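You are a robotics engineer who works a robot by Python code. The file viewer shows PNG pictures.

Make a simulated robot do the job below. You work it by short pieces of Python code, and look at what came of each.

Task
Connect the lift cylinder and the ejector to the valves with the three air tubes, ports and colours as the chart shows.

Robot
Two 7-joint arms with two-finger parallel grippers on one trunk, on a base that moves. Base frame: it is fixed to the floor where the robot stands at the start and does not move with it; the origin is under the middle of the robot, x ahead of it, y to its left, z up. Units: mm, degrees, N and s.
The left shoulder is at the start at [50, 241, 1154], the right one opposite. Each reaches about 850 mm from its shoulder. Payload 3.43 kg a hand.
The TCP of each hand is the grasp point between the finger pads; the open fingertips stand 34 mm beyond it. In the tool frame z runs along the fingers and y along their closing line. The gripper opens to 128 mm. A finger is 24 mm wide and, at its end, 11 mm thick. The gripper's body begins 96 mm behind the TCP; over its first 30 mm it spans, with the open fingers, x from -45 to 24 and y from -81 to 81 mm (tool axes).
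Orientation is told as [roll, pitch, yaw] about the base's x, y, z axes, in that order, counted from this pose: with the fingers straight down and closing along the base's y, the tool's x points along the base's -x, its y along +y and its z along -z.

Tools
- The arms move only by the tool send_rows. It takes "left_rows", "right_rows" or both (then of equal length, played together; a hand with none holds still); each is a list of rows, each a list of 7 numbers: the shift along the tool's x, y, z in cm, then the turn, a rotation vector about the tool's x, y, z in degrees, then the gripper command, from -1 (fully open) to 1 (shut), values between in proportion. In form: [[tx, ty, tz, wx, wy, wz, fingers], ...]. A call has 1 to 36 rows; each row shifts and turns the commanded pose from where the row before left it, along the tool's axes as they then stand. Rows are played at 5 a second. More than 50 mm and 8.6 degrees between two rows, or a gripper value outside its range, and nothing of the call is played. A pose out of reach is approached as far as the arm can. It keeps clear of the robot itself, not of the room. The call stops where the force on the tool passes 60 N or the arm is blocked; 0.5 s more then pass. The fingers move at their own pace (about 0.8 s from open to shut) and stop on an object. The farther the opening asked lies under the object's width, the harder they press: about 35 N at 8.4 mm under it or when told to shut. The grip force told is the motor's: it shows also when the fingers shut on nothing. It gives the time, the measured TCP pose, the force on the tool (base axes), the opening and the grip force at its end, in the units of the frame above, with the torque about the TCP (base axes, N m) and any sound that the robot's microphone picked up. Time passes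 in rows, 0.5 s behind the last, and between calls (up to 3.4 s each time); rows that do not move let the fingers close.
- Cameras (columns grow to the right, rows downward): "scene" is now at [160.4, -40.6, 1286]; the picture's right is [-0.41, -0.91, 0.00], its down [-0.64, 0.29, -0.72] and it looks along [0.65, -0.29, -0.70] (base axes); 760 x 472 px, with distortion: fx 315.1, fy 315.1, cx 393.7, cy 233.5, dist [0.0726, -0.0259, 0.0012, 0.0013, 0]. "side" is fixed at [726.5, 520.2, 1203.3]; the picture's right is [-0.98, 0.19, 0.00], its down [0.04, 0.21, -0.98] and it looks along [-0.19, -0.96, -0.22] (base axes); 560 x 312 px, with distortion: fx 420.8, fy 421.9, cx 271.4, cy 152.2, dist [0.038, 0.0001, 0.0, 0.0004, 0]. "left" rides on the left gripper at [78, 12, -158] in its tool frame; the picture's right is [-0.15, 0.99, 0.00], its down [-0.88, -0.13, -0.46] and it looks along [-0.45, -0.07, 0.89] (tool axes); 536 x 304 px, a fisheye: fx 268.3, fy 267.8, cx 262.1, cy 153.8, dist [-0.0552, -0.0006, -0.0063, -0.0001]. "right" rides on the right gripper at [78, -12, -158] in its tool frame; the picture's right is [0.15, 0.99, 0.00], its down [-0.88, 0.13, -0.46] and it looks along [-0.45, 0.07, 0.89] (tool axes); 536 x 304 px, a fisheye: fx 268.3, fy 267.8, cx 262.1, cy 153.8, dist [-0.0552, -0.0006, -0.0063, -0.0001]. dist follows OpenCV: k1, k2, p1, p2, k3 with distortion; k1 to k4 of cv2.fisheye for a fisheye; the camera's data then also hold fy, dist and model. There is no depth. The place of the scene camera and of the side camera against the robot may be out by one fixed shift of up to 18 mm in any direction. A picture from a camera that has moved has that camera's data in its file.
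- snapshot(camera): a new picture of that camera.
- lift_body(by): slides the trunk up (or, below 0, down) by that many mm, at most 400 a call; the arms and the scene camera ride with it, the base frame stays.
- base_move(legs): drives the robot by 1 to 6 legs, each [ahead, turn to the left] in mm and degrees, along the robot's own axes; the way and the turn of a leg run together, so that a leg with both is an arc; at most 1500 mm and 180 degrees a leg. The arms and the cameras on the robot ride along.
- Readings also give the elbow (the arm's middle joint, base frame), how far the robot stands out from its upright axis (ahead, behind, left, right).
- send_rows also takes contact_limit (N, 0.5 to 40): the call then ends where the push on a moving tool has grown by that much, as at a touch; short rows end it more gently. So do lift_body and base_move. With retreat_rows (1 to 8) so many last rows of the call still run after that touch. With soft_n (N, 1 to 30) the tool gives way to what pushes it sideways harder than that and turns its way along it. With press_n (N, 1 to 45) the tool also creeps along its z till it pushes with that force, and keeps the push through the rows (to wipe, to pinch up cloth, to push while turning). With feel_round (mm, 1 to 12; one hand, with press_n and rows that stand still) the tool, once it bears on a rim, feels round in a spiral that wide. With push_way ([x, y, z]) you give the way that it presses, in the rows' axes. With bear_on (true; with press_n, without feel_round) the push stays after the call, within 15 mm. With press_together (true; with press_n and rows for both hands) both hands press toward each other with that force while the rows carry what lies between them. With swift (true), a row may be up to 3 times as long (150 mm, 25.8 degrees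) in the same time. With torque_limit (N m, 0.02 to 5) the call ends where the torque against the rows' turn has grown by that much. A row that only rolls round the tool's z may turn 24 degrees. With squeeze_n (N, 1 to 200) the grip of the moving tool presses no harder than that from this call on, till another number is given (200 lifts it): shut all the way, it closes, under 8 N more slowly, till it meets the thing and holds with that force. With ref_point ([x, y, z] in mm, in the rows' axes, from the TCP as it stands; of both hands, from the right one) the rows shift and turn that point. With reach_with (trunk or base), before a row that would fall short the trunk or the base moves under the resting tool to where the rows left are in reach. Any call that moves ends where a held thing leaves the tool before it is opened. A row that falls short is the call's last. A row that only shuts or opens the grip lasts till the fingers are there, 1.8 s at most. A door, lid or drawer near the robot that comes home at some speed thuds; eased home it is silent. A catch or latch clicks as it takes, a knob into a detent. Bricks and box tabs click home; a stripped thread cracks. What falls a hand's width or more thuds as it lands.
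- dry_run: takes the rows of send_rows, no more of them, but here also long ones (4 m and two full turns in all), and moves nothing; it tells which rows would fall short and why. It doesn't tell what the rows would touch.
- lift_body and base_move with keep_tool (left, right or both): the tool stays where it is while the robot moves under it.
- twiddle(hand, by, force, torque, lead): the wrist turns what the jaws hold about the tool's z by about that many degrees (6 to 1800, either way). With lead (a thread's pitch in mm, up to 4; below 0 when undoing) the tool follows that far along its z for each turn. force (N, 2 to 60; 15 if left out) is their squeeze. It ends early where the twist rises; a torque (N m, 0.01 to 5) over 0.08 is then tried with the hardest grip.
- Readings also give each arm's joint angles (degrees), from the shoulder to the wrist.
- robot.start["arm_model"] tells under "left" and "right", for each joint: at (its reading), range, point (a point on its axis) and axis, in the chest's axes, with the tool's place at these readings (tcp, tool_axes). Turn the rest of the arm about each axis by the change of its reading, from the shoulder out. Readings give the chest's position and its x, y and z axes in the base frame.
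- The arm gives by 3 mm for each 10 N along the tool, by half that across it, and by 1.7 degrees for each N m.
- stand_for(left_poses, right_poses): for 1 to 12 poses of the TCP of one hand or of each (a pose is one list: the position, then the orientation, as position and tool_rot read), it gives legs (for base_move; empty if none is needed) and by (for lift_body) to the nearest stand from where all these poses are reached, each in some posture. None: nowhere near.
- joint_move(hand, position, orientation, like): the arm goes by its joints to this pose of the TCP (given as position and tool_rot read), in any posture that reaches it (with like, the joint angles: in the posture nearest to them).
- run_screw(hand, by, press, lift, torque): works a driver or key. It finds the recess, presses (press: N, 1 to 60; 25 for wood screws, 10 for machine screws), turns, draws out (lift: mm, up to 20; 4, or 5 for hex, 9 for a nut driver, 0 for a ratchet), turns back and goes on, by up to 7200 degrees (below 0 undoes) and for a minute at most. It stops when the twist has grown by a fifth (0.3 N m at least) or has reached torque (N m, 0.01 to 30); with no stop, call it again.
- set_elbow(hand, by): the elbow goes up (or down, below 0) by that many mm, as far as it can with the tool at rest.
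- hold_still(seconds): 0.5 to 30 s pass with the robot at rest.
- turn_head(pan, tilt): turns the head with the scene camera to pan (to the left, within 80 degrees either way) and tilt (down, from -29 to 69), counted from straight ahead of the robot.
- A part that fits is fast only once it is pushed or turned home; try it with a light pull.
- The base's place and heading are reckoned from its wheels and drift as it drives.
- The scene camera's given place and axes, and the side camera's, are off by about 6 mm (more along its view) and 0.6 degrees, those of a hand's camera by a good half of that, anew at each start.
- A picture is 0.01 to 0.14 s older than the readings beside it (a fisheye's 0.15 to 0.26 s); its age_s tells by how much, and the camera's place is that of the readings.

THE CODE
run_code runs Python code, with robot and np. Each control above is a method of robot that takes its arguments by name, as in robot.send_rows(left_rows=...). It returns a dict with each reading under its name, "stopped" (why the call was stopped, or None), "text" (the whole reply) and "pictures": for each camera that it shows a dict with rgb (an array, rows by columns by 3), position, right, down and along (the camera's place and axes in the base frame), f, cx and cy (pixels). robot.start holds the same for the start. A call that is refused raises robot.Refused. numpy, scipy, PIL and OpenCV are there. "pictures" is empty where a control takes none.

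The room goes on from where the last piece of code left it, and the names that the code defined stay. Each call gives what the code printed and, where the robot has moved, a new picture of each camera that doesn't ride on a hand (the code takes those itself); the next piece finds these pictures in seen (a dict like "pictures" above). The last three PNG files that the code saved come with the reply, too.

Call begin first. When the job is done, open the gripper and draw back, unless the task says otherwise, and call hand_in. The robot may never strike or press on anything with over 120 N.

Request:
begin()

```text
The code runs in /workdir/runs/start0.
t: 0.0
left_position: [436.7, 59.0, 1146.8]
left_tool_rot: [0.0, 0.0, 0.1]
left_force: [-0.1, 0.4, -1.0]
left_ft_torque: [0.02, 0.02, -0.01]
left_grip_width: 127.9
left_gripper_force: 0.1
left_joint angles: [116.5, 18.2, -84.1, 82.5, -66.0, 106.4, -110.7]
left_elbow: [315.6, 318.0, 1290.6]
right_position: [286.2, -335.8, 1138.8]
right_tool_rot: [0.0, 0.0, -0.1]
right_force: [-0.5, -0.3, 0.8]
right_ft_torque: [-0.03, -0.02, 0.02]
right_grip_width: 128.1
right_gripper_force: 0.0
right_joint angles: [1.9, 114.3, 32.6, 120.7, -50.4, 103.7, -137.4]
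right_elbow: [62.4, -518.3, 1292.1]
trunk travel left (down, up): [-325.0, 76.0]
robot x, y, heading: [1.5, 3.1, 0.3]
stands out: [482.0, 280.0, 382.0, 592.0]
chest position: [-0.5, -0.8, 1153.1]
chest axes: [[1.0, 0.0, 0.0], [0.0, 1.0, 0.0], [0.0, 0.0, 1.0]]
head pan, tilt: [-24.2, 44.2]
at 0 s; pictures: scene, side
```

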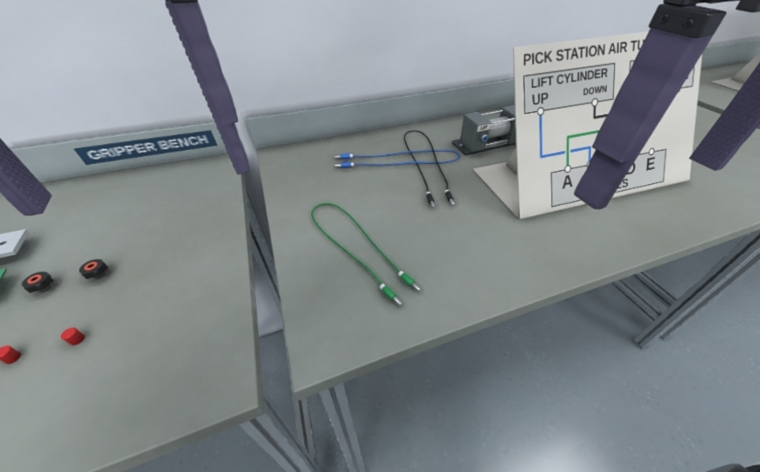

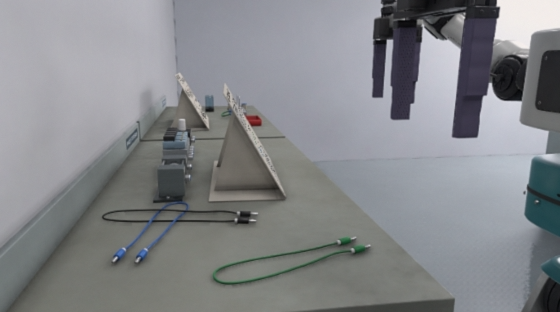

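```python
import cv2, numpy as np, json
from PIL import Image
print(robot.start.keys())
print(robot.start['arm_model'])
for k,p in robot.start['pictures'].items():
    print(k,{a:b for a,b in p.items() if a!='rgb'})
def save(p,name,s=2,crop=None):
    im=p['rgb'] if isinstance(p,dict) else p
    if crop: im=im[crop[1]:crop[3],crop[0]:crop[2]]
    im=cv2.resize(im,None,fx=s,fy=s,interpolation=cv2.INTER_CUBIC)
    Image.fromarray(im).save(name)
save(robot.start['pictures']['scene'],'a.png',2)
r=robot.snapshot(camera='right')
print(r.keys()); print(r['text'])
save(r['pictures']['right'],'b.png',2)
r=robot.snapshot(camera='left')
save(r['pictures']['left'],'c.png',2)
print({a:b for a,b in r['pictures']['left'].items() if a!='rgb'})
```

```text
dict_keys(['stopped', 'text', 't', 'left_position', 'left_tool_rot', 'left_force', 'left_ft_torque', 'left_grip_width', 'left_gripper_force', 'left_joint angles', 'left_elbow', 'right_position', 'right_tool_rot', 'right_force', 'right_ft_torque', 'right_grip_width', 'right_gripper_force', 'right_joint angles', 'right_elbow', 'trunk travel left (down, up)', 'robot x, y, heading', 'stands out', 'chest position', 'chest axes', 'head pan, tilt', 'pictures', 'arm_model'])
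{'left': {'at': [116.46, 18.2, -84.08, 82.53, -66.02, 106.45, -110.71], 'range': [[-66.0, 170.0], [-23.0, 147.0], [-147.0, 147.0], [2.0, 144.0], [-164.0, 164.0], [-115.0, 115.0], [-172.0, 172.0]], 'point': [[50.0, 176.8, 0.0], [50.0, 241.2, 0.0], [129.1, 270.2, 39.4], [318.3, 319.1, 135.9], [367.2, 241.7, 170.9], [436.7, 58.8, 228.8], [436.8, 58.8, 173.8]], 'axis': [[0.0, -1.0, 0.0], [-0.4456, 0.0, 0.8952], [-0.8504, -0.3123, -0.4233], [0.4721, -0.0981, -0.8761], [-0.3406, 0.8963, -0.2839], [0.9348, 0.3553, 0.0001], [-0.0004, 0.0007, 1.0]], 'slides': [False, False, False, False, False, False, False], 'tcp': [436.8, 58.7, -7.2], 'tool_axes': [[-1.0, -0.0017, -0.0004], [-0.0017, 1.0, -0.0007], [0.0004, -0.0007, -1.0]]}, 'right': {'at': [1.95, 114.28, 32.63, 120.73, -50.43, 103.67, -137.44], 'range': [[-66.0, 170.0], [-23.0, 147.0], [-147.0, 147.0], [2.0, 144.0], [-164.0, 164.0], [-115.0, 115.0], [-172.0, 172.0]], 'point': [[50.0, -176.7, 0.0], [50.0, -241.1, 0.0], [48.7, -325.9, 38.2], [62.2, -519.3, 137.8], [139.1, -469.7, 172.9], [285.3, -335.8, 221.2], [285.3, -335.8, 166.2]], 'axis': [[0.0, -1.0, 0.0], [-0.9994, 0.0, -0.034], [-0.014, -0.9115, 0.411], [-0.565, 0.3463, 0.7489], [0.7163, 0.6563, 0.2369], [-0.6756, 0.7373, 0.0], [0.0004, 0.0003, -1.0]], 'slides': [False, False, False, False, False, False, False], 'tcp': [285.3, -335.7, -14.8], 'tool_axes': [[-1.0, 0.001, -0.0004], [0.001, 1.0, 0.0003], [0.0004, 0.0003, -1.0]]}}
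scene {'position': array([ 160.4,  -40.6, 1286. ]), 'right': array([-0.4093, -0.9124,  0.    ]), 'down': array([-0.6361,  0.2854, -0.7169]), 'along': array([ 0.6541, -0.2934, -0.6972]), 'f': 315.1, 'cx': 393.7, 'cy': 233.5, 'fy': 315.1, 'dist': array([ 0.0726, -0.0259,  0.0012,  0.0013,  0.    ]), 'model': 'radial', 'age_s': 0.042}
right {'position': array([ 207.3, -346.5, 1298.3]), 'right': array([-1.462e-01,  9.893e-01,  7.000e-04]), 'down': array([0.8809, 0.1299, 0.4551]), 'along': array([ 0.4501,  0.0672, -0.8904]), 'f': 268.3, 'cx': 262.1, 'cy': 153.8, 'fy': 267.8, 'dist': array([-0.0552, -0.0006, -0.0063, -0.0001]), 'model': 'fisheye', 'age_s': 0.228}
left {'position': array([ 360. ,   70.3, 1305.3]), 'right': array([ 1.454e-01,  9.894e-01, -8.000e-04]), 'down': array([ 0.8809, -0.1291,  0.4554]), 'along': array([ 0.4505, -0.067 , -0.8903]), 'f': 268.3, 'cx': 262.1, 'cy': 153.8, 'fy': 267.8, 'dist': array([-0.0552, -0.0006, -0.0063, -0.0001]), 'model': 'fisheye', 'age_s': 0.178}
side {'position': array([ 726.5,  520.2, 1203.3]), 'right': array([-0.9811,  0.1936,  0.    ]), 'down': array([ 0.042 ,  0.2128, -0.9762]), 'along': array([-0.1889, -0.9577, -0.2169]), 'f': 420.8, 'cx': 271.4, 'cy': 152.2, 'fy': 421.9, 'dist': array([0.038 , 0.0001, 0.    , 0.0004, 0.    ]), 'model': 'radial', 'age_s': 0.025}
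dict_keys(['stopped', 'text', 'taken', 'pictures'])
taken
{'position': array([ 360. ,   70.3, 1305.3]), 'right': array([ 1.454e-01,  9.894e-01, -8.000e-04]), 'down': array([ 0.8809, -0.1291,  0.4554]), 'along': array([ 0.4505, -0.067 , -0.8903]), 'f': 268.3, 'cx': 262.1, 'cy': 153.8, 'fy': 267.8, 'dist': array([-0.0552, -0.0006, -0.0063, -0.0001]), 'model': 'fisheye', 'age_s': 0.178}
at 0 s; pictures: a.png, b.png, c.png
```

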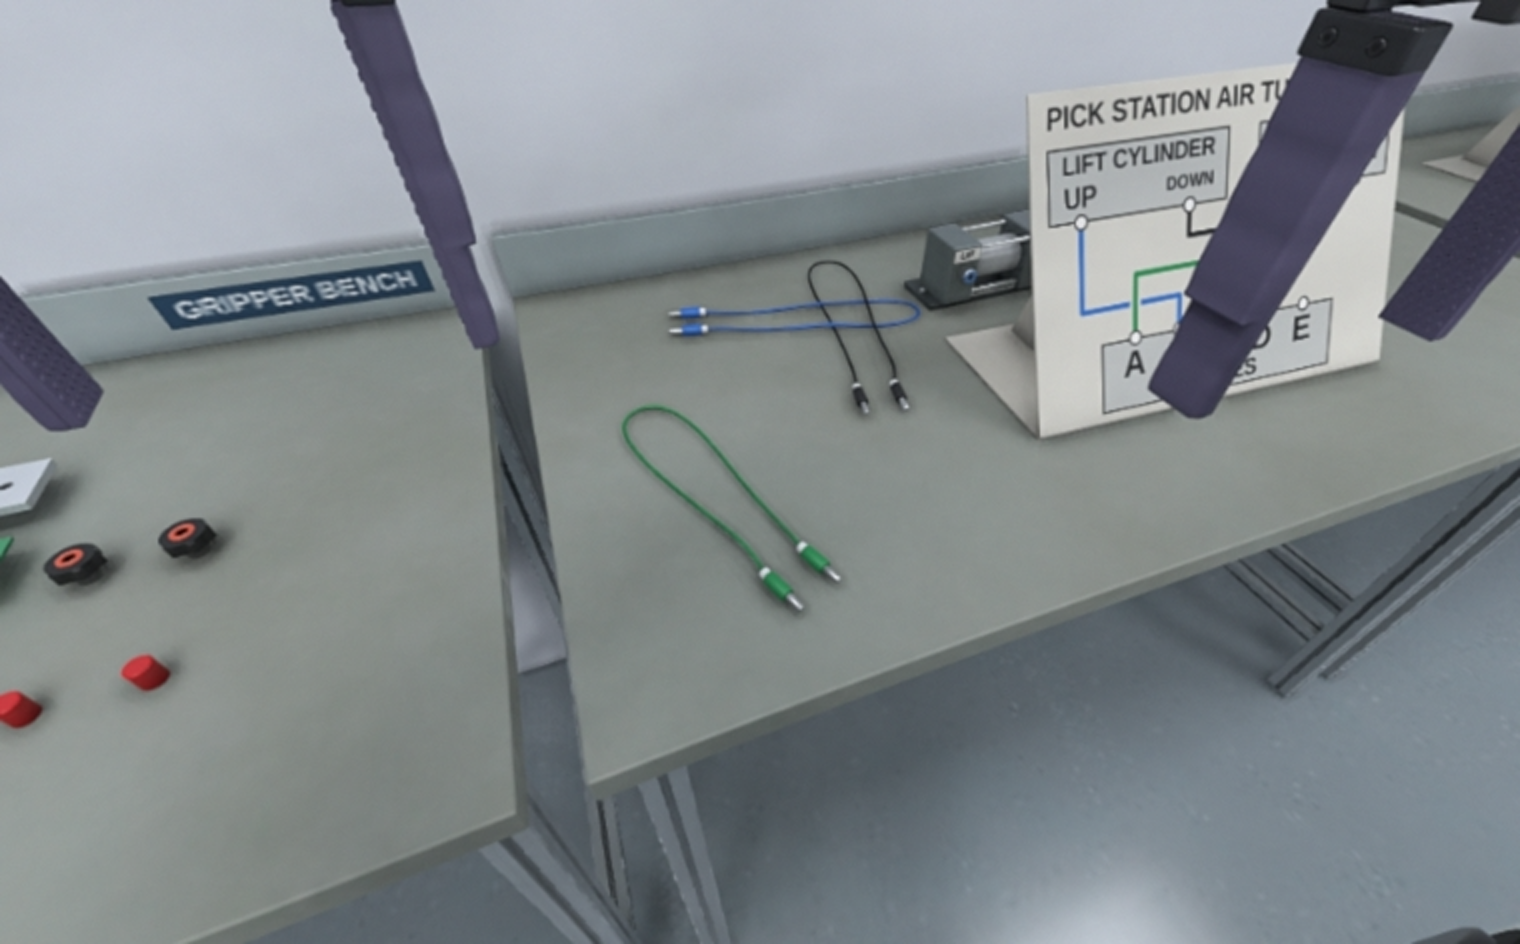

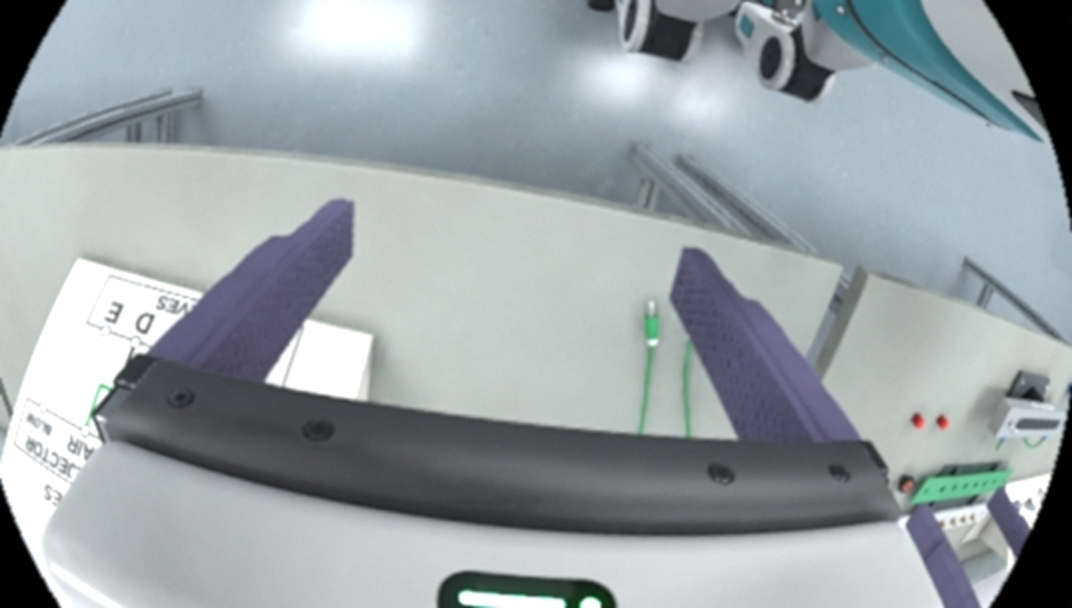

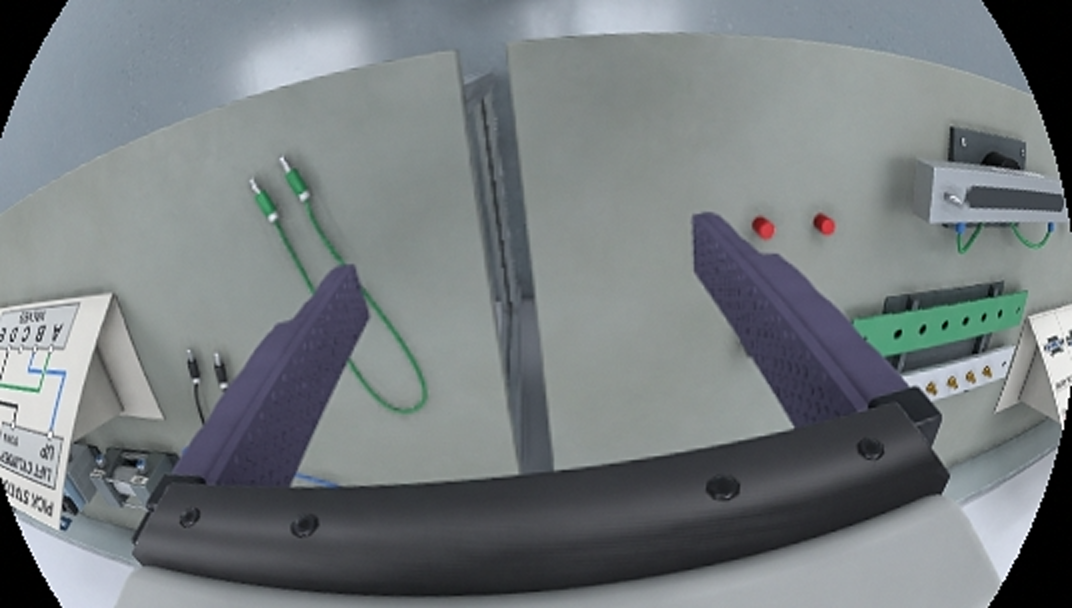

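```python
from scipy.spatial.transform import Rotation as Rot
np.set_printoptions(precision=1,suppress=True,linewidth=150)
def K(p): return np.array([[p['f'],0,p['cx']],[0,p.get('fy',p['f']),p['cy']],[0,0,1.]])
def Rc(p): return np.array([p['right'],p['down'],p['along']],float)
def ray(p,u,v):
    pt=np.array([[[u,v]]],float)
    if p['model']=='fisheye':
        x=(u-p['cx'])/p['f']; y=(v-p['cy'])/p['fy']; td=np.hypot(x,y); th=td; k=p['dist']
        for i in range(30):
            f=th*(1+k[0]*th**2+k[1]*th**4+k[2]*th**6+k[3]*th**8)-td
            df=1+3*k[0]*th**2+5*k[1]*th**4+7*k[2]*th**6+9*k[3]*th**8
            th-=f/df
        d=np.array([np.sin(th)*x/max(td,1e-9),np.sin(th)*y/max(td,1e-9),np.cos(th)])
    else:
        n=cv2.undistortPointsIter(pt,K(p),np.array(p['dist'],float),None,None,(3,100,1e-9))[0,0]
        d=np.array([n[0],n[1],1.])
    d=Rc(p).T@d
    return np.array(p['position'],float),d/np.linalg.norm(d)
def proj(p,X):
    X=np.atleast_2d(np.array(X,float))
    c=(X-p['position'])@Rc(p).T
    if p['model']=='fisheye':
        r=np.hypot(c[:,0],c[:,1]); th=np.arctan2(r,c[:,2]); k=p['dist']
        td=th*(1+k[0]*th**2+k[1]*th**4+k[2]*th**6+k[3]*th**8)
        o=np.stack([p['cx']+p['f']*td*c[:,0]/np.maximum(r,1e-9),p['cy']+p['fy']*td*c[:,1]/np.maximum(r,1e-9)],1)
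    else:
        o=cv2.projectPoints(c,np.zeros(3),np.zeros(3),K(p),np.array(p['dist'],float))[0][:,0]
    return o if len(o)>1 else o[0]
def tri(obs):
    A=np.zeros((3,3));b=np.zeros(3);rs=[]
    for p,u,v in obs:
        o,d=ray(p,u,v);M=np.eye(3)-np.outer(d,d);A+=M;b+=M@o;rs.append((o,M))
    X=np.linalg.solve(A,b)
    return X,np.array([np.linalg.norm(M@(X-o)) for o,M in rs])
def onz(p,u,v,z):
    o,d=ray(p,u,v);return o+d*(z-o[2])/d[2]
def onplane(p,u,v,n,c):
    o,d=ray(p,u,v);n=np.array(n,float);return o+d*(c-o@n)/(d@n)
S0=robot.start['pictures']
print(tri([(S0['scene'],400,303),(S0['left'],141.5,79),(S0['side'],369,246)]))
print(tri([(S0['scene'],419,289),(S0['left'],126.5,90),(S0['side'],355,238),(S0['right'],325.5,150.5)]))
print('chart corner',tri([(S0['scene'],520,218),(S0['left'],56,146.5),(S0['side'],286,198),(S0['right'],186.5,167.5)]))
print('chart top',tri([(S0['scene'],514.5,47),(S0['side'],233,110)]))
print('table corner',tri([(S0['scene'],294,392),(S0['left'],228,26),(S0['side'],454,299)]))
for n,(u,v) in dict(chartR=(690,180),chartback=(473,170),cylL=(466,154),cylback=(452,141),wall=(257,149),wall2=(460,119),tableedge=(758,222),blue1=(335,156),blue2=(335,166),blk1=(433,206),blk2=(453,204)).items():
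    print(n,onz(S0['scene'],u,v,850))
```

```text
(array([ 406.4, -159.7,  863.6]), array([4.9, 5.4, 1.1]))
(array([ 415. , -198.6,  861.4]), array([ 7.9,  3.8,  3.9, 10.1]))
chart corner (array([ 490.9, -460.7,  860.3]), array([ 7. ,  2.1,  4.8, 10.5]))
chart top (array([ 628.3, -471.4, 1108.2]), array([23.9, 23.9]))
table corner (array([349.4,  13.9, 855.1]), array([3.2, 4. , 1.4]))
chartR [ 453.6 -913.   850. ]
chartback [ 695.3 -496.   850. ]
cylL [ 767.1 -522.7  850. ]
cylback [ 842.9 -526.2  850. ]
wall [1017.2  -22.2  850. ]
wall2 [ 951.8 -621.5  850. ]
tableedge [ 308.5 -887.7  850. ]
blue1 [ 900.5 -202.8  850. ]
blue2 [ 853.9 -188.8  850. ]
blk1 [ 612.8 -337.2  850. ]
blk2 [ 600.9 -380.3  850. ]
at 0 s; pictures: none, as the robot has not moved
```

```python
R0=np.diag([-1.,1,-1])
def rpy2R(rpy): return Rot.from_euler('xyz',rpy,degrees=True).as_matrix()@R0
def R2rpy(R): return Rot.from_matrix(R@R0.T).as_euler('xyz',degrees=True)
ST=dict(robot.start)
GR={'left':-1.,'right':-1.}
def upd(r):
    for k,v in r.items():
        if k!='pictures': ST[k]=v
    return r
def pose(h): return np.array(ST[h+'_position'],float),rpy2R(ST[h+'_tool_rot'])
def mkrows(p0,Ra,p1,Rb,g,step=30,dstep=6,n=None):
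    rv=Rot.from_matrix(Ra.T@Rb).as_rotvec()
    if n is None: n=max(1,int(np.ceil(max(np.linalg.norm(p1-p0)/step,np.degrees(np.linalg.norm(rv))/dstep))))
    rows=[];R=Ra
    for i in range(n):
        d=R.T@(p1-p0)/n/10
        rows.append([*map(float,d),*map(float,np.degrees(rv)/n),float(g)])
        R=R@Rot.from_rotvec(rv/n).as_matrix()
    return rows
def brief(r,h):
    print(h,'t',r['t'],'pos',r[h+'_position'],'rot',r[h+'_tool_rot'],'F',r[h+'_force'],'T',r[h+'_ft_torque'],'w',r[h+'_grip_width'],'gf',r[h+'_gripper_force'],'stop',r['stopped'])
    extra=[l for l in r['text'].split('\n') if not l.startswith(('t:','left_','right_','trunk travel','robot x','stands out','chest ','head pan'))]
    if extra: print('   ',' | '.join(extra))
def move(h,p=None,R=None,g=None,step=30,dstep=6,quiet=False,hold=0,**kw):
    p0,Ra=pose(h)
    p=p0 if p is None else np.array(p,float)
    if R is None: R=Ra
    R=np.array(R,float)
    if R.shape==(3,): R=rpy2R(R)
    if g is not None: GR[h]=g
    rows=mkrows(p0,Ra,p,R,GR[h],step,dstep)+[[0,0,0,0,0,0,float(GR[h])]]*hold
    for i in range(0,len(rows),36):
        r=upd(robot.send_rows(**{h+'_rows':rows[i:i+36]},**kw))
        if r['stopped']: break
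    if not quiet or r['stopped']: brief(r,h)
    return r
def dry(h,p,R):
    p0,Ra=pose(h);R=np.array(R,float)
    if R.shape==(3,): R=rpy2R(R)
    rows=mkrows(p0,Ra,np.array(p,float),R,GR[h],45,8)
    r=robot.dry_run(**{h+'_rows':rows});print(r['text']);return r
def snap(c):
    return robot.snapshot(camera=c)['pictures'][c]
r=upd(robot.lift_body(by=70)); print(r['text'])
r=move('right',[250,-480,1230],[0,0,0])
r=upd(robot.turn_head(pan=-45,tilt=30))
p=snap('scene');S1=p
save(p,'a.png',2)
save(snap('right'),'b.png',2)
```

```text
t: 1.4
left_position: [437.3, 57.9, 1214.9]
left_tool_rot: [0.0, 0.0, 0.1]
left_force: [0.5, -0.5, -0.6]
left_ft_torque: [-0.02, 0.01, 0.01]
left_grip_width: 127.9
left_gripper_force: 0.1
left_joint angles: [116.6, 18.2, -84.2, 82.5, -65.9, 106.4, -110.8]
left_elbow: [318.1, 320.7, 1359.0]
right_position: [286.5, -336.6, 1208.0]
right_tool_rot: [0.0, 0.0, -0.1]
right_force: [-0.4, -0.6, -0.5]
right_ft_torque: [0.02, 0.04, 0.02]
right_grip_width: 128.1
right_gripper_force: 0.1
right_joint angles: [2.0, 114.3, 32.5, 120.8, -50.5, 103.6, -137.5]
right_elbow: [62.3, -518.3, 1365.1]
trunk travel left (down, up): [-395.0, 6.0]
robot x, y, heading: [1.5, 3.1, 0.3]
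stands out: [482.0, 280.0, 382.0, 592.0]
chest position: [-0.0, 0.4, 1222.4]
chest axes: [[1.0, 0.0, -0.0002], [0.0, 1.0, 0.0001], [0.0002, -0.0001, 1.0]]
head pan, tilt: [-24.2, 44.2]
right t 2.9 pos [247.9, -477.9, 1230.5] rot [0.1, 0.0, -0.1] F [0.4, 0.0, -0.9] T [0.02, 0.02, -0.03] w 128.1 gf 0.0 stop None
    right joints allow a turn about the tool's z of: [360.0, 0.0]
at 4 s; pictures: scene, side, a.png, b.png
```

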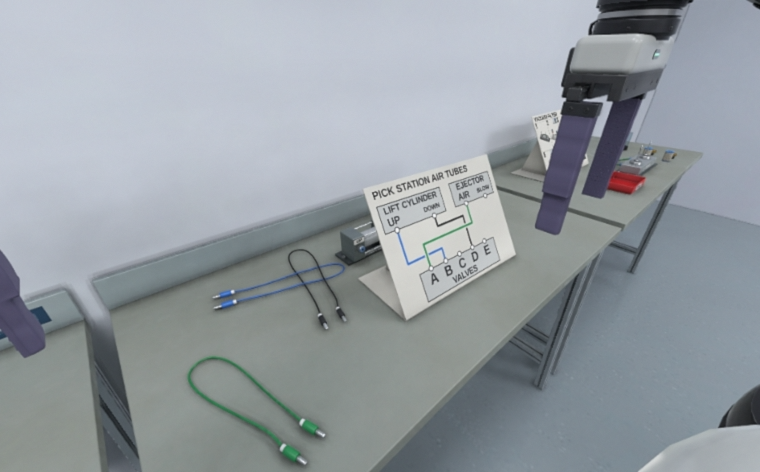

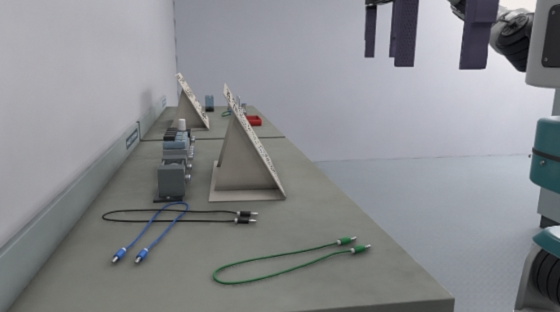

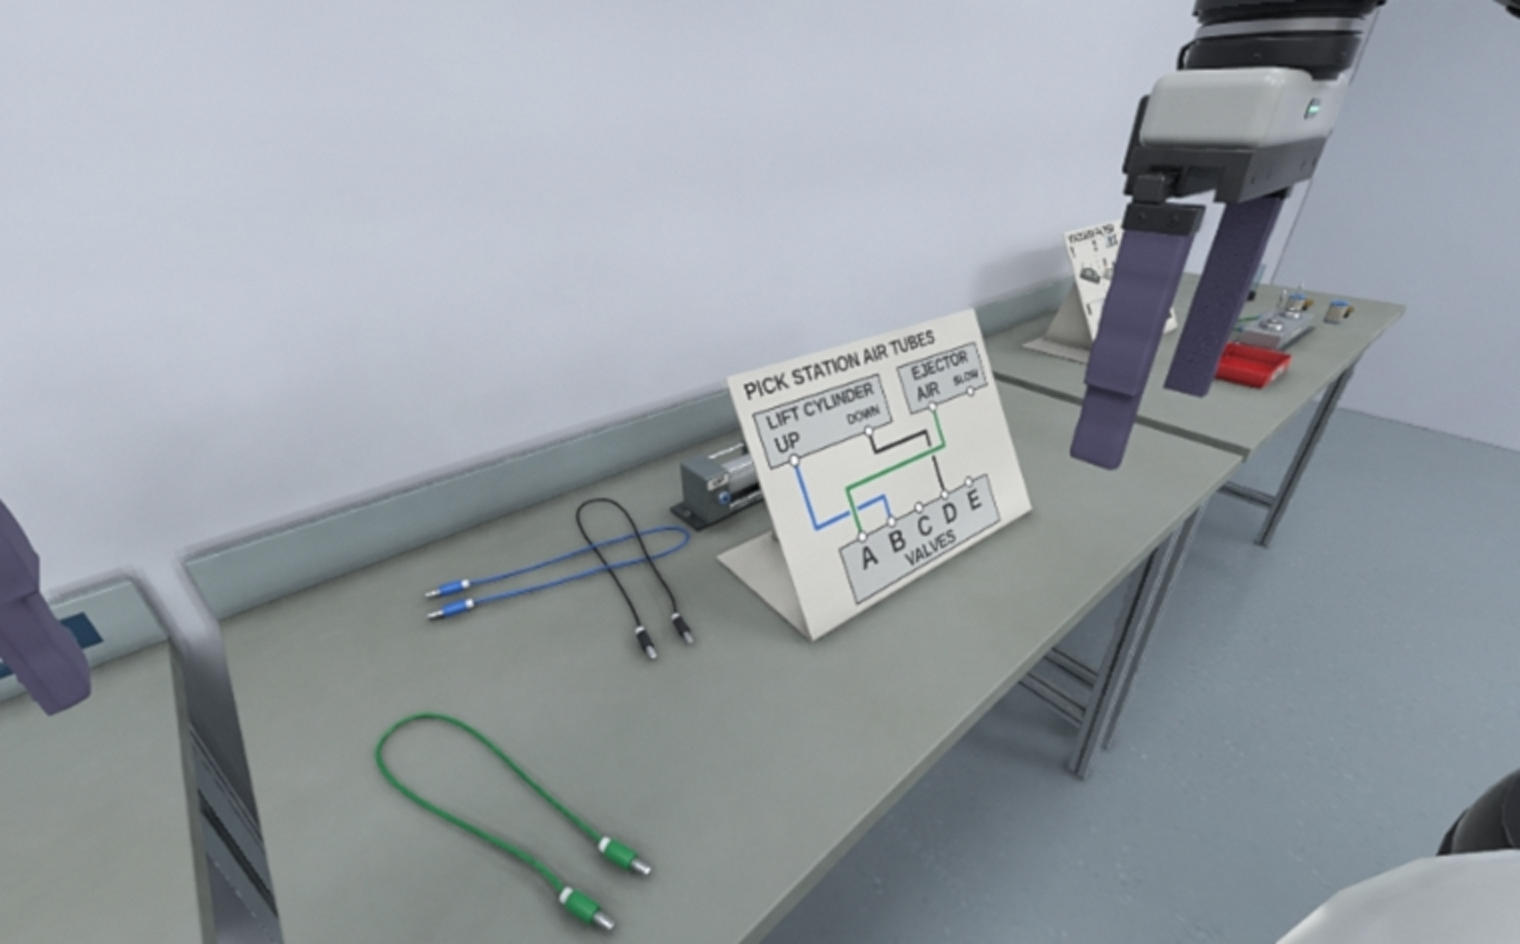

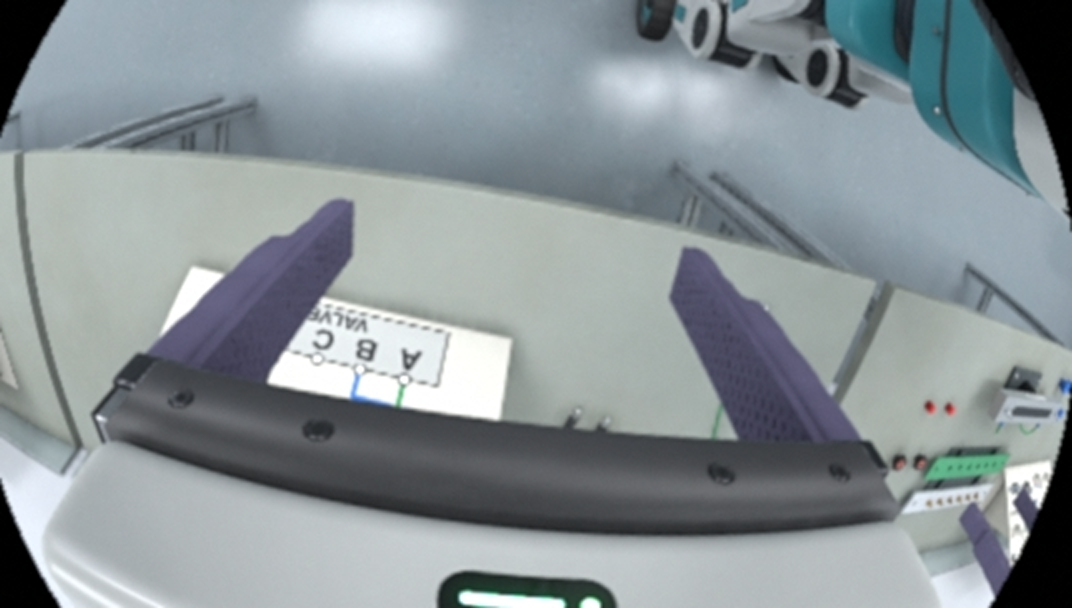

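```python
save(S1,'chart.png',5,(350,140,530,330))
r=upd(robot.base_move(legs=[[-80,0],[0,-90],[520,0],[0,88]])); print(r['text'])
r=upd(robot.turn_head(pan=0,tilt=35))
p=snap('scene');S2=p
save(p,'a.png',2)
```

```text
t: 15.1
left_position: [371.3, -437.1, 1216.8]
left_tool_rot: [-0.1, 0.0, 0.6]
left_force: [0.5, -0.5, 0.1]
left_ft_torque: [-0.01, -0.01, 0.01]
left_grip_width: 127.9
left_gripper_force: 0.0
left_joint angles: [116.6, 18.3, -84.1, 82.5, -65.9, 106.4, -110.7]
left_elbow: [250.5, -176.9, 1359.5]
right_position: [187.3, -974.6, 1229.2]
right_tool_rot: [0.0, 0.0, 0.3]
right_force: [-0.2, 0.3, 0.2]
right_ft_torque: [0.0, 0.03, 0.05]
right_grip_width: 128.1
right_gripper_force: 0.1
right_joint angles: [40.4, 114.7, -8.8, 107.6, -59.3, 114.5, -166.4]
right_elbow: [-78.3, -1026.7, 1332.7]
trunk travel left (down, up): [-394.0, 7.0]
robot x, y, heading: [-63.3, -497.8, 0.5]
stands out: [482.0, 280.0, 382.0, 589.0]
chest position: [-64.2, -498.9, 1223.1]
chest axes: [[1.0, 0.0081, -0.0002], [-0.0081, 1.0, -0.0003], [0.0002, 0.0003, 1.0]]
head pan, tilt: [-45.0, 29.9]
at 17 s; pictures: scene, side, chart.png, a.png
```

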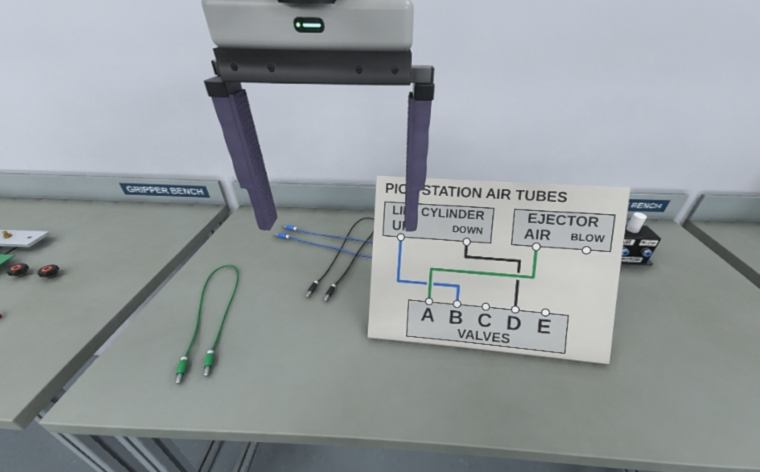

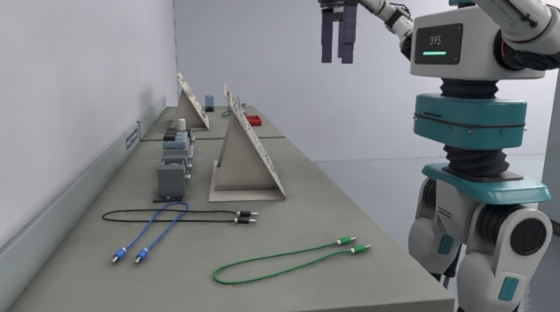

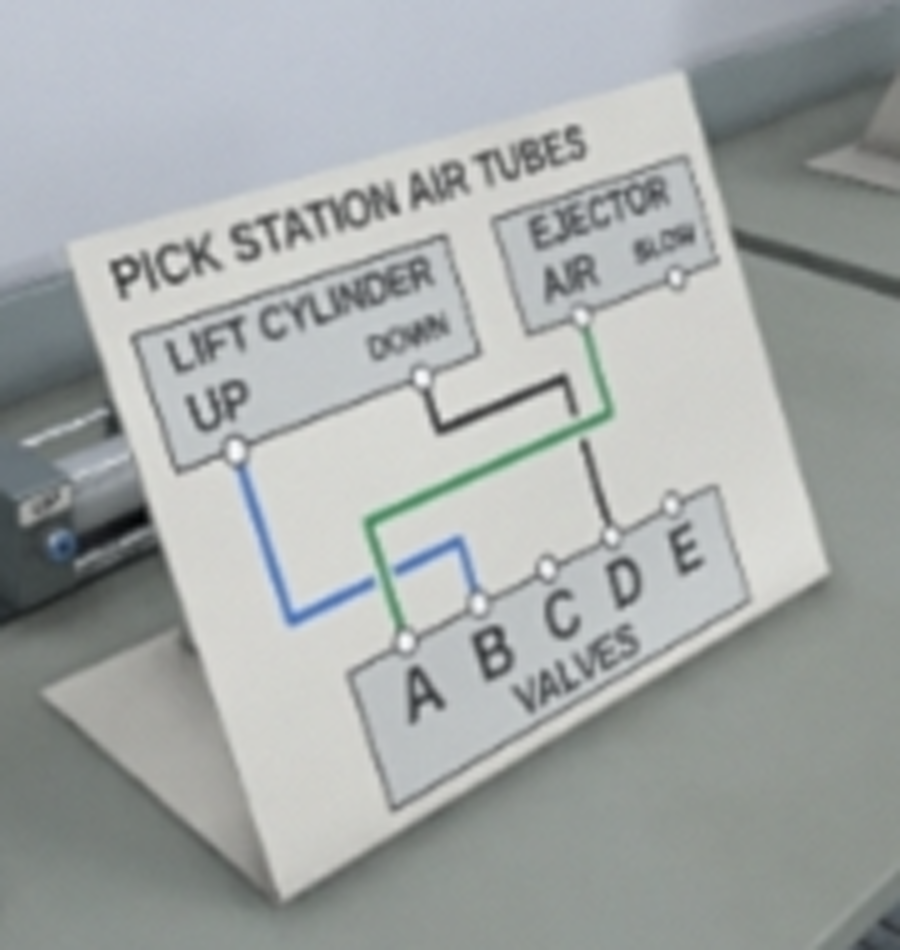

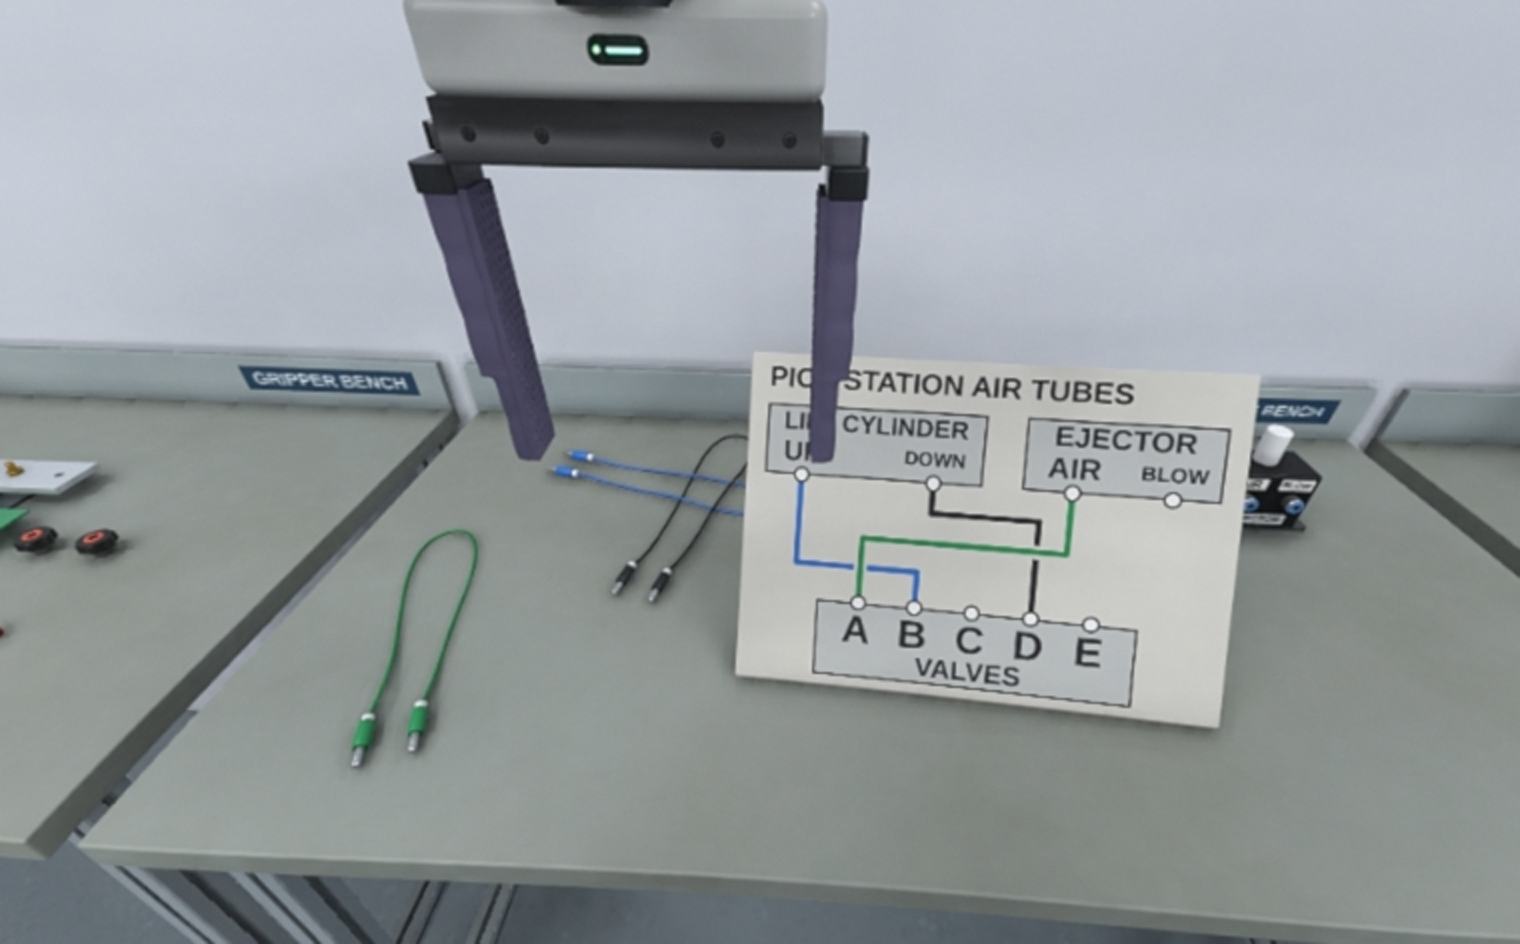

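```python
sd=seen['side']
for uv in [(413,120),(408,245),(411,45),(420,170)]:
    print(uv,onplane(sd,*uv,[0,1,0],-498),onplane(sd,*uv,[0,1,0],-640))
for n,(u,v) in dict(cL=(368,337),cR=(609.5,363),edgeL=(39,422),edgeM=(400,437),edgeR=(759,460),backL=(236,207),backR=(675,221),ej=(652,265)).items():
    print(n,onz(S2,u,v,858))
print('topL',tri([(S2,377,176),(S1,364,188),(S0['scene'],514.5,47)]))
print('topR',tri([(S2,629.5,187.5),(S1,486.5,154.5)]))
print('botL',tri([(S2,368,337),(S1,406,320),(S0['scene'],520,218)]))
print('botR',tri([(S2,609.5,363),(S1,515.5,254),(S0['scene'],690,180)]))
r=move('right',[230,-930,1230],[0,0,-90],dstep=8)
r=move('right',[330,-850,1240],[0,0,-180],dstep=8)
print(ST['right_joint angles'])
save(snap('right'),'b.png',2)
```

```text
(413, 120) [ 143.4 -498.  1043.4] [  62.  -640.  1021.1]
(408, 245) [ 131.2 -498.   687. ] [  48.1 -640.   615. ]
(411, 45) [ 164.9 -498.  1235. ] [  86.5 -640.  1239.4]
(420, 170) [ 111.7 -498.   905.2] [  26.  -640.   863.6]
cL [ 499.4 -447.3  858. ]
cR [ 453.9 -875.2  858. ]
edgeL [353.7  34.  858. ]
edgeM [ 329.2 -506.8  858. ]
edgeR [ 310.4 -997.4  858. ]
backL [992.2   8.  858. ]
backR [  916.4 -1307.8   858. ]
ej [  719.2 -1118.3   858. ]
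topL (array([ 625. , -467.3, 1136.3]), array([0.7, 1.9, 2.2]))
topR (array([ 582.1, -872.2, 1134.2]), array([0.6, 0.6]))
botL (array([ 481.6, -449.6,  880.8]), array([0.5, 0.7, 1. ]))
botR (array([ 438.5, -860. ,  877.9]), array([1.8, 1.2, 3. ]))
right t 19.5 pos [230.1, -928.8, 1229.4] rot [-0.1, 0.1, -90.0] F [0.0, 0.6, 0.0] T [0.01, 0.0, -0.01] w 128.1 gf 0.0 stop None
    right joints allow a turn about the tool's z of: [260.0, -100.0]
right t 22.4 pos [329.0, -849.2, 1241.0] rot [0.2, 0.2, -179.9] F [-0.1, -1.0, -0.4] T [-0.04, -0.02, -0.02] w 128.1 gf 0.1 stop None
    right joints allow a turn about the tool's z of: [160.0, -210.0]
[-10.1, 136.3, 24.6, 95.6, -44.1, 93.0, 22.0]
at 22 s; pictures: scene, side, b.png
```

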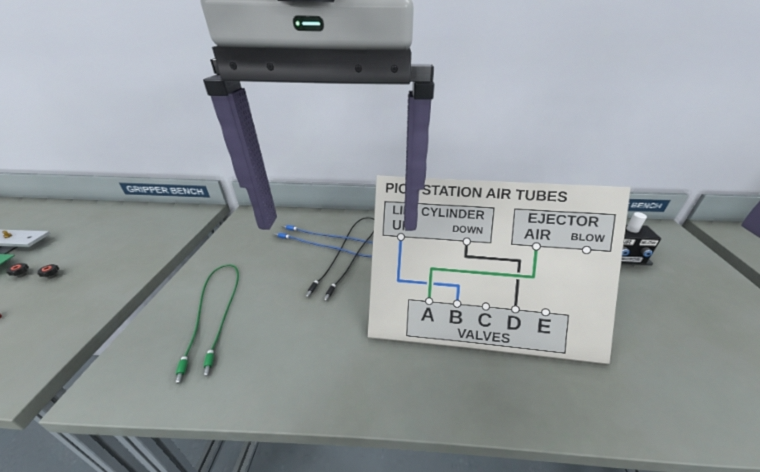

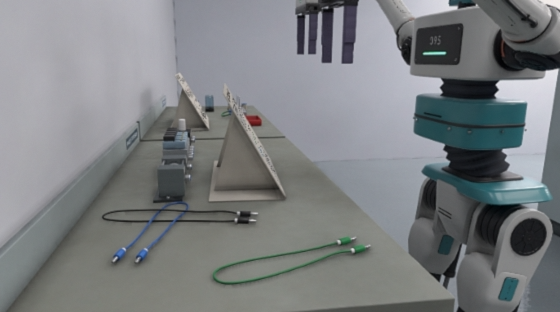

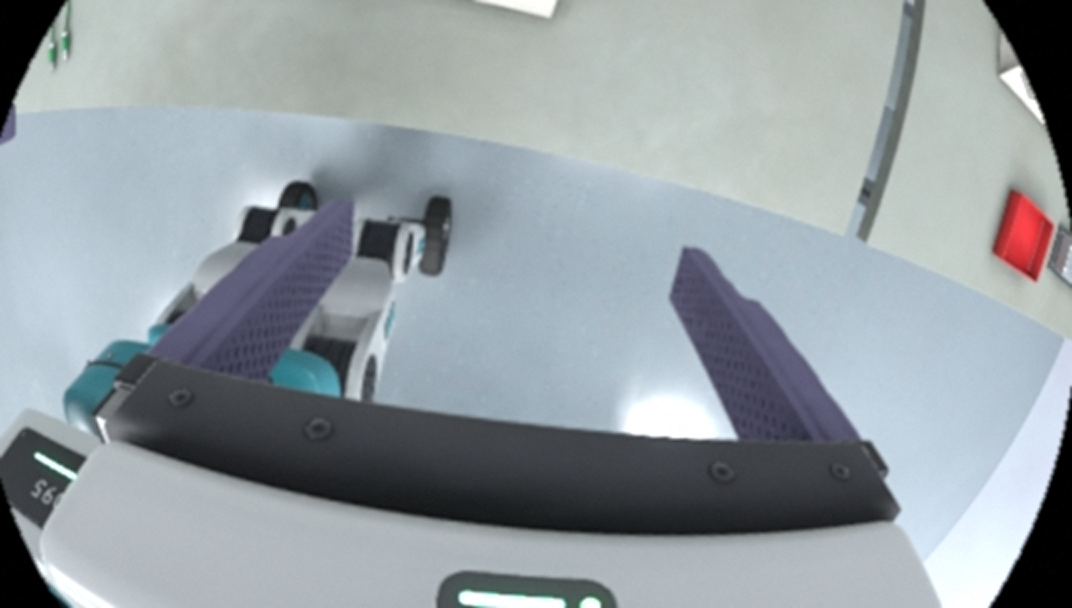

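```python
r=move('left',[330,-300,1240],[0,0,90],dstep=8)
r=move('left',[300,-200,1240],[0,0,180],dstep=8)
print(ST['left_joint angles'])
r=upd(robot.base_move(legs=[[150,-3]])); print(r['robot x, y, heading'],r['stopped'])
def Rt(tilt,yaw=0):
    # camera-forward hand; fingers lean forward by tilt from straight down; then yaw about base z
    return Rot.from_euler('z',yaw,degrees=True).as_matrix()@Rot.from_euler('y',-tilt,degrees=True).as_matrix()@rpy2R([0,0,180])
print(Rt(40))
dry('right',[720,-780,1230],Rt(40))
```

```text
left t 25.2 pos [329.5, -300.3, 1240.1] rot [0.3, 0.2, 90.0] F [-0.5, -0.2, 0.0] T [-0.01, 0.01, 0.03] w 127.9 gf 0.0 stop None
    left joints allow a turn about the tool's z of: [140.0, -220.0]
left t 27.9 pos [301.5, -200.2, 1241.2] rot [0.2, 0.4, -179.9] F [0.0, 0.1, 0.2] T [-0.02, 0.01, 0.0] w 127.9 gf 0.1 stop None
    left joints allow a turn about the tool's z of: [220.0, -140.0]
[148.5, 56.2, -115.7, 103.4, -54.6, 106.4, 44.9]
[85.4, -503.6, -2.7] None
[[ 0.8 -0.   0.6]
 [-0.  -1.   0. ]
 [ 0.6 -0.  -0.8]]
every row is in reach
at 30 s; pictures: scene, side
```

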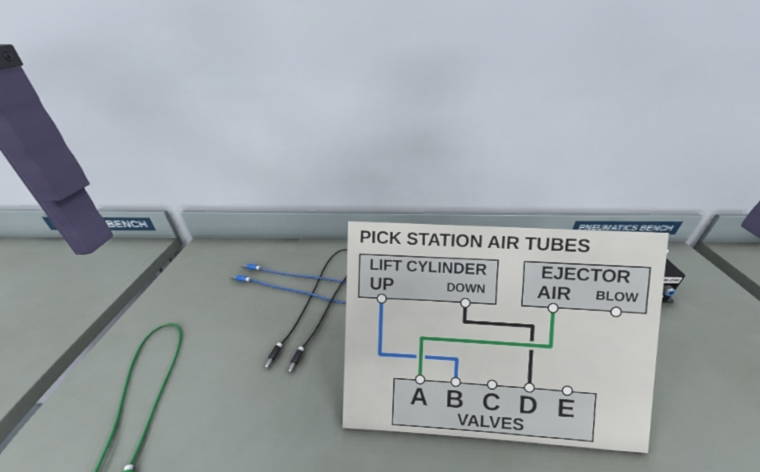

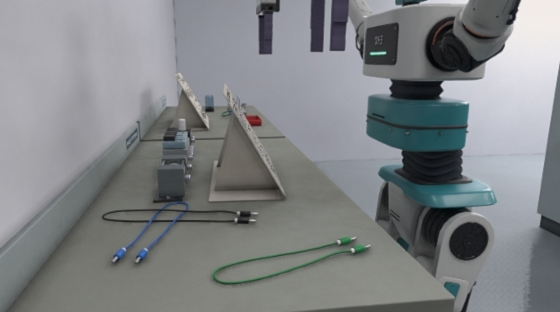

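```python
r=move('right',[700,-780,1230],Rt(25))
A1=snap('right');save(A1,'a.png',3)
r=move('right',[760,-780,1150],Rt(25))
A2=snap('right');save(A2,'b.png',3)
print(ST['right_joint angles'],ST['right_elbow'],ST['chest position'])
```

```text
right t 32.0 pos [700.2, -779.3, 1230.3] rot [0.1, 24.9, -180.0] F [-0.4, -0.6, 0.0] T [-0.01, 0.01, -0.01] w 128.1 gf 0.2 stop None
    right joints allow a turn about the tool's z of: [140.0, -200.0]
right t 32.9 pos [722.9, -780.1, 1196.1] rot [-0.4, 25.5, 179.9] F [-0.4, -0.5, -0.2] T [0.01, -0.01, 0.02] w 128.1 gf 0.0 stop None
    right hand out of reach, approached as far as the arm can: row 2 (row 2: joint 1, 2 at its end (1 is at the shoulder); short by 9.0 mm and 0.0 degrees) | right joints allow a turn about the tool's z of: [140.0, -200.0]
[-67.1, 146.3, 84.6, 65.8, -87.9, 82.2, 29.7] [361.5, -912.1, 1329.4] [82.3, -501.9, 1224.9]
at 33 s; pictures: scene, side, a.png, b.png
```

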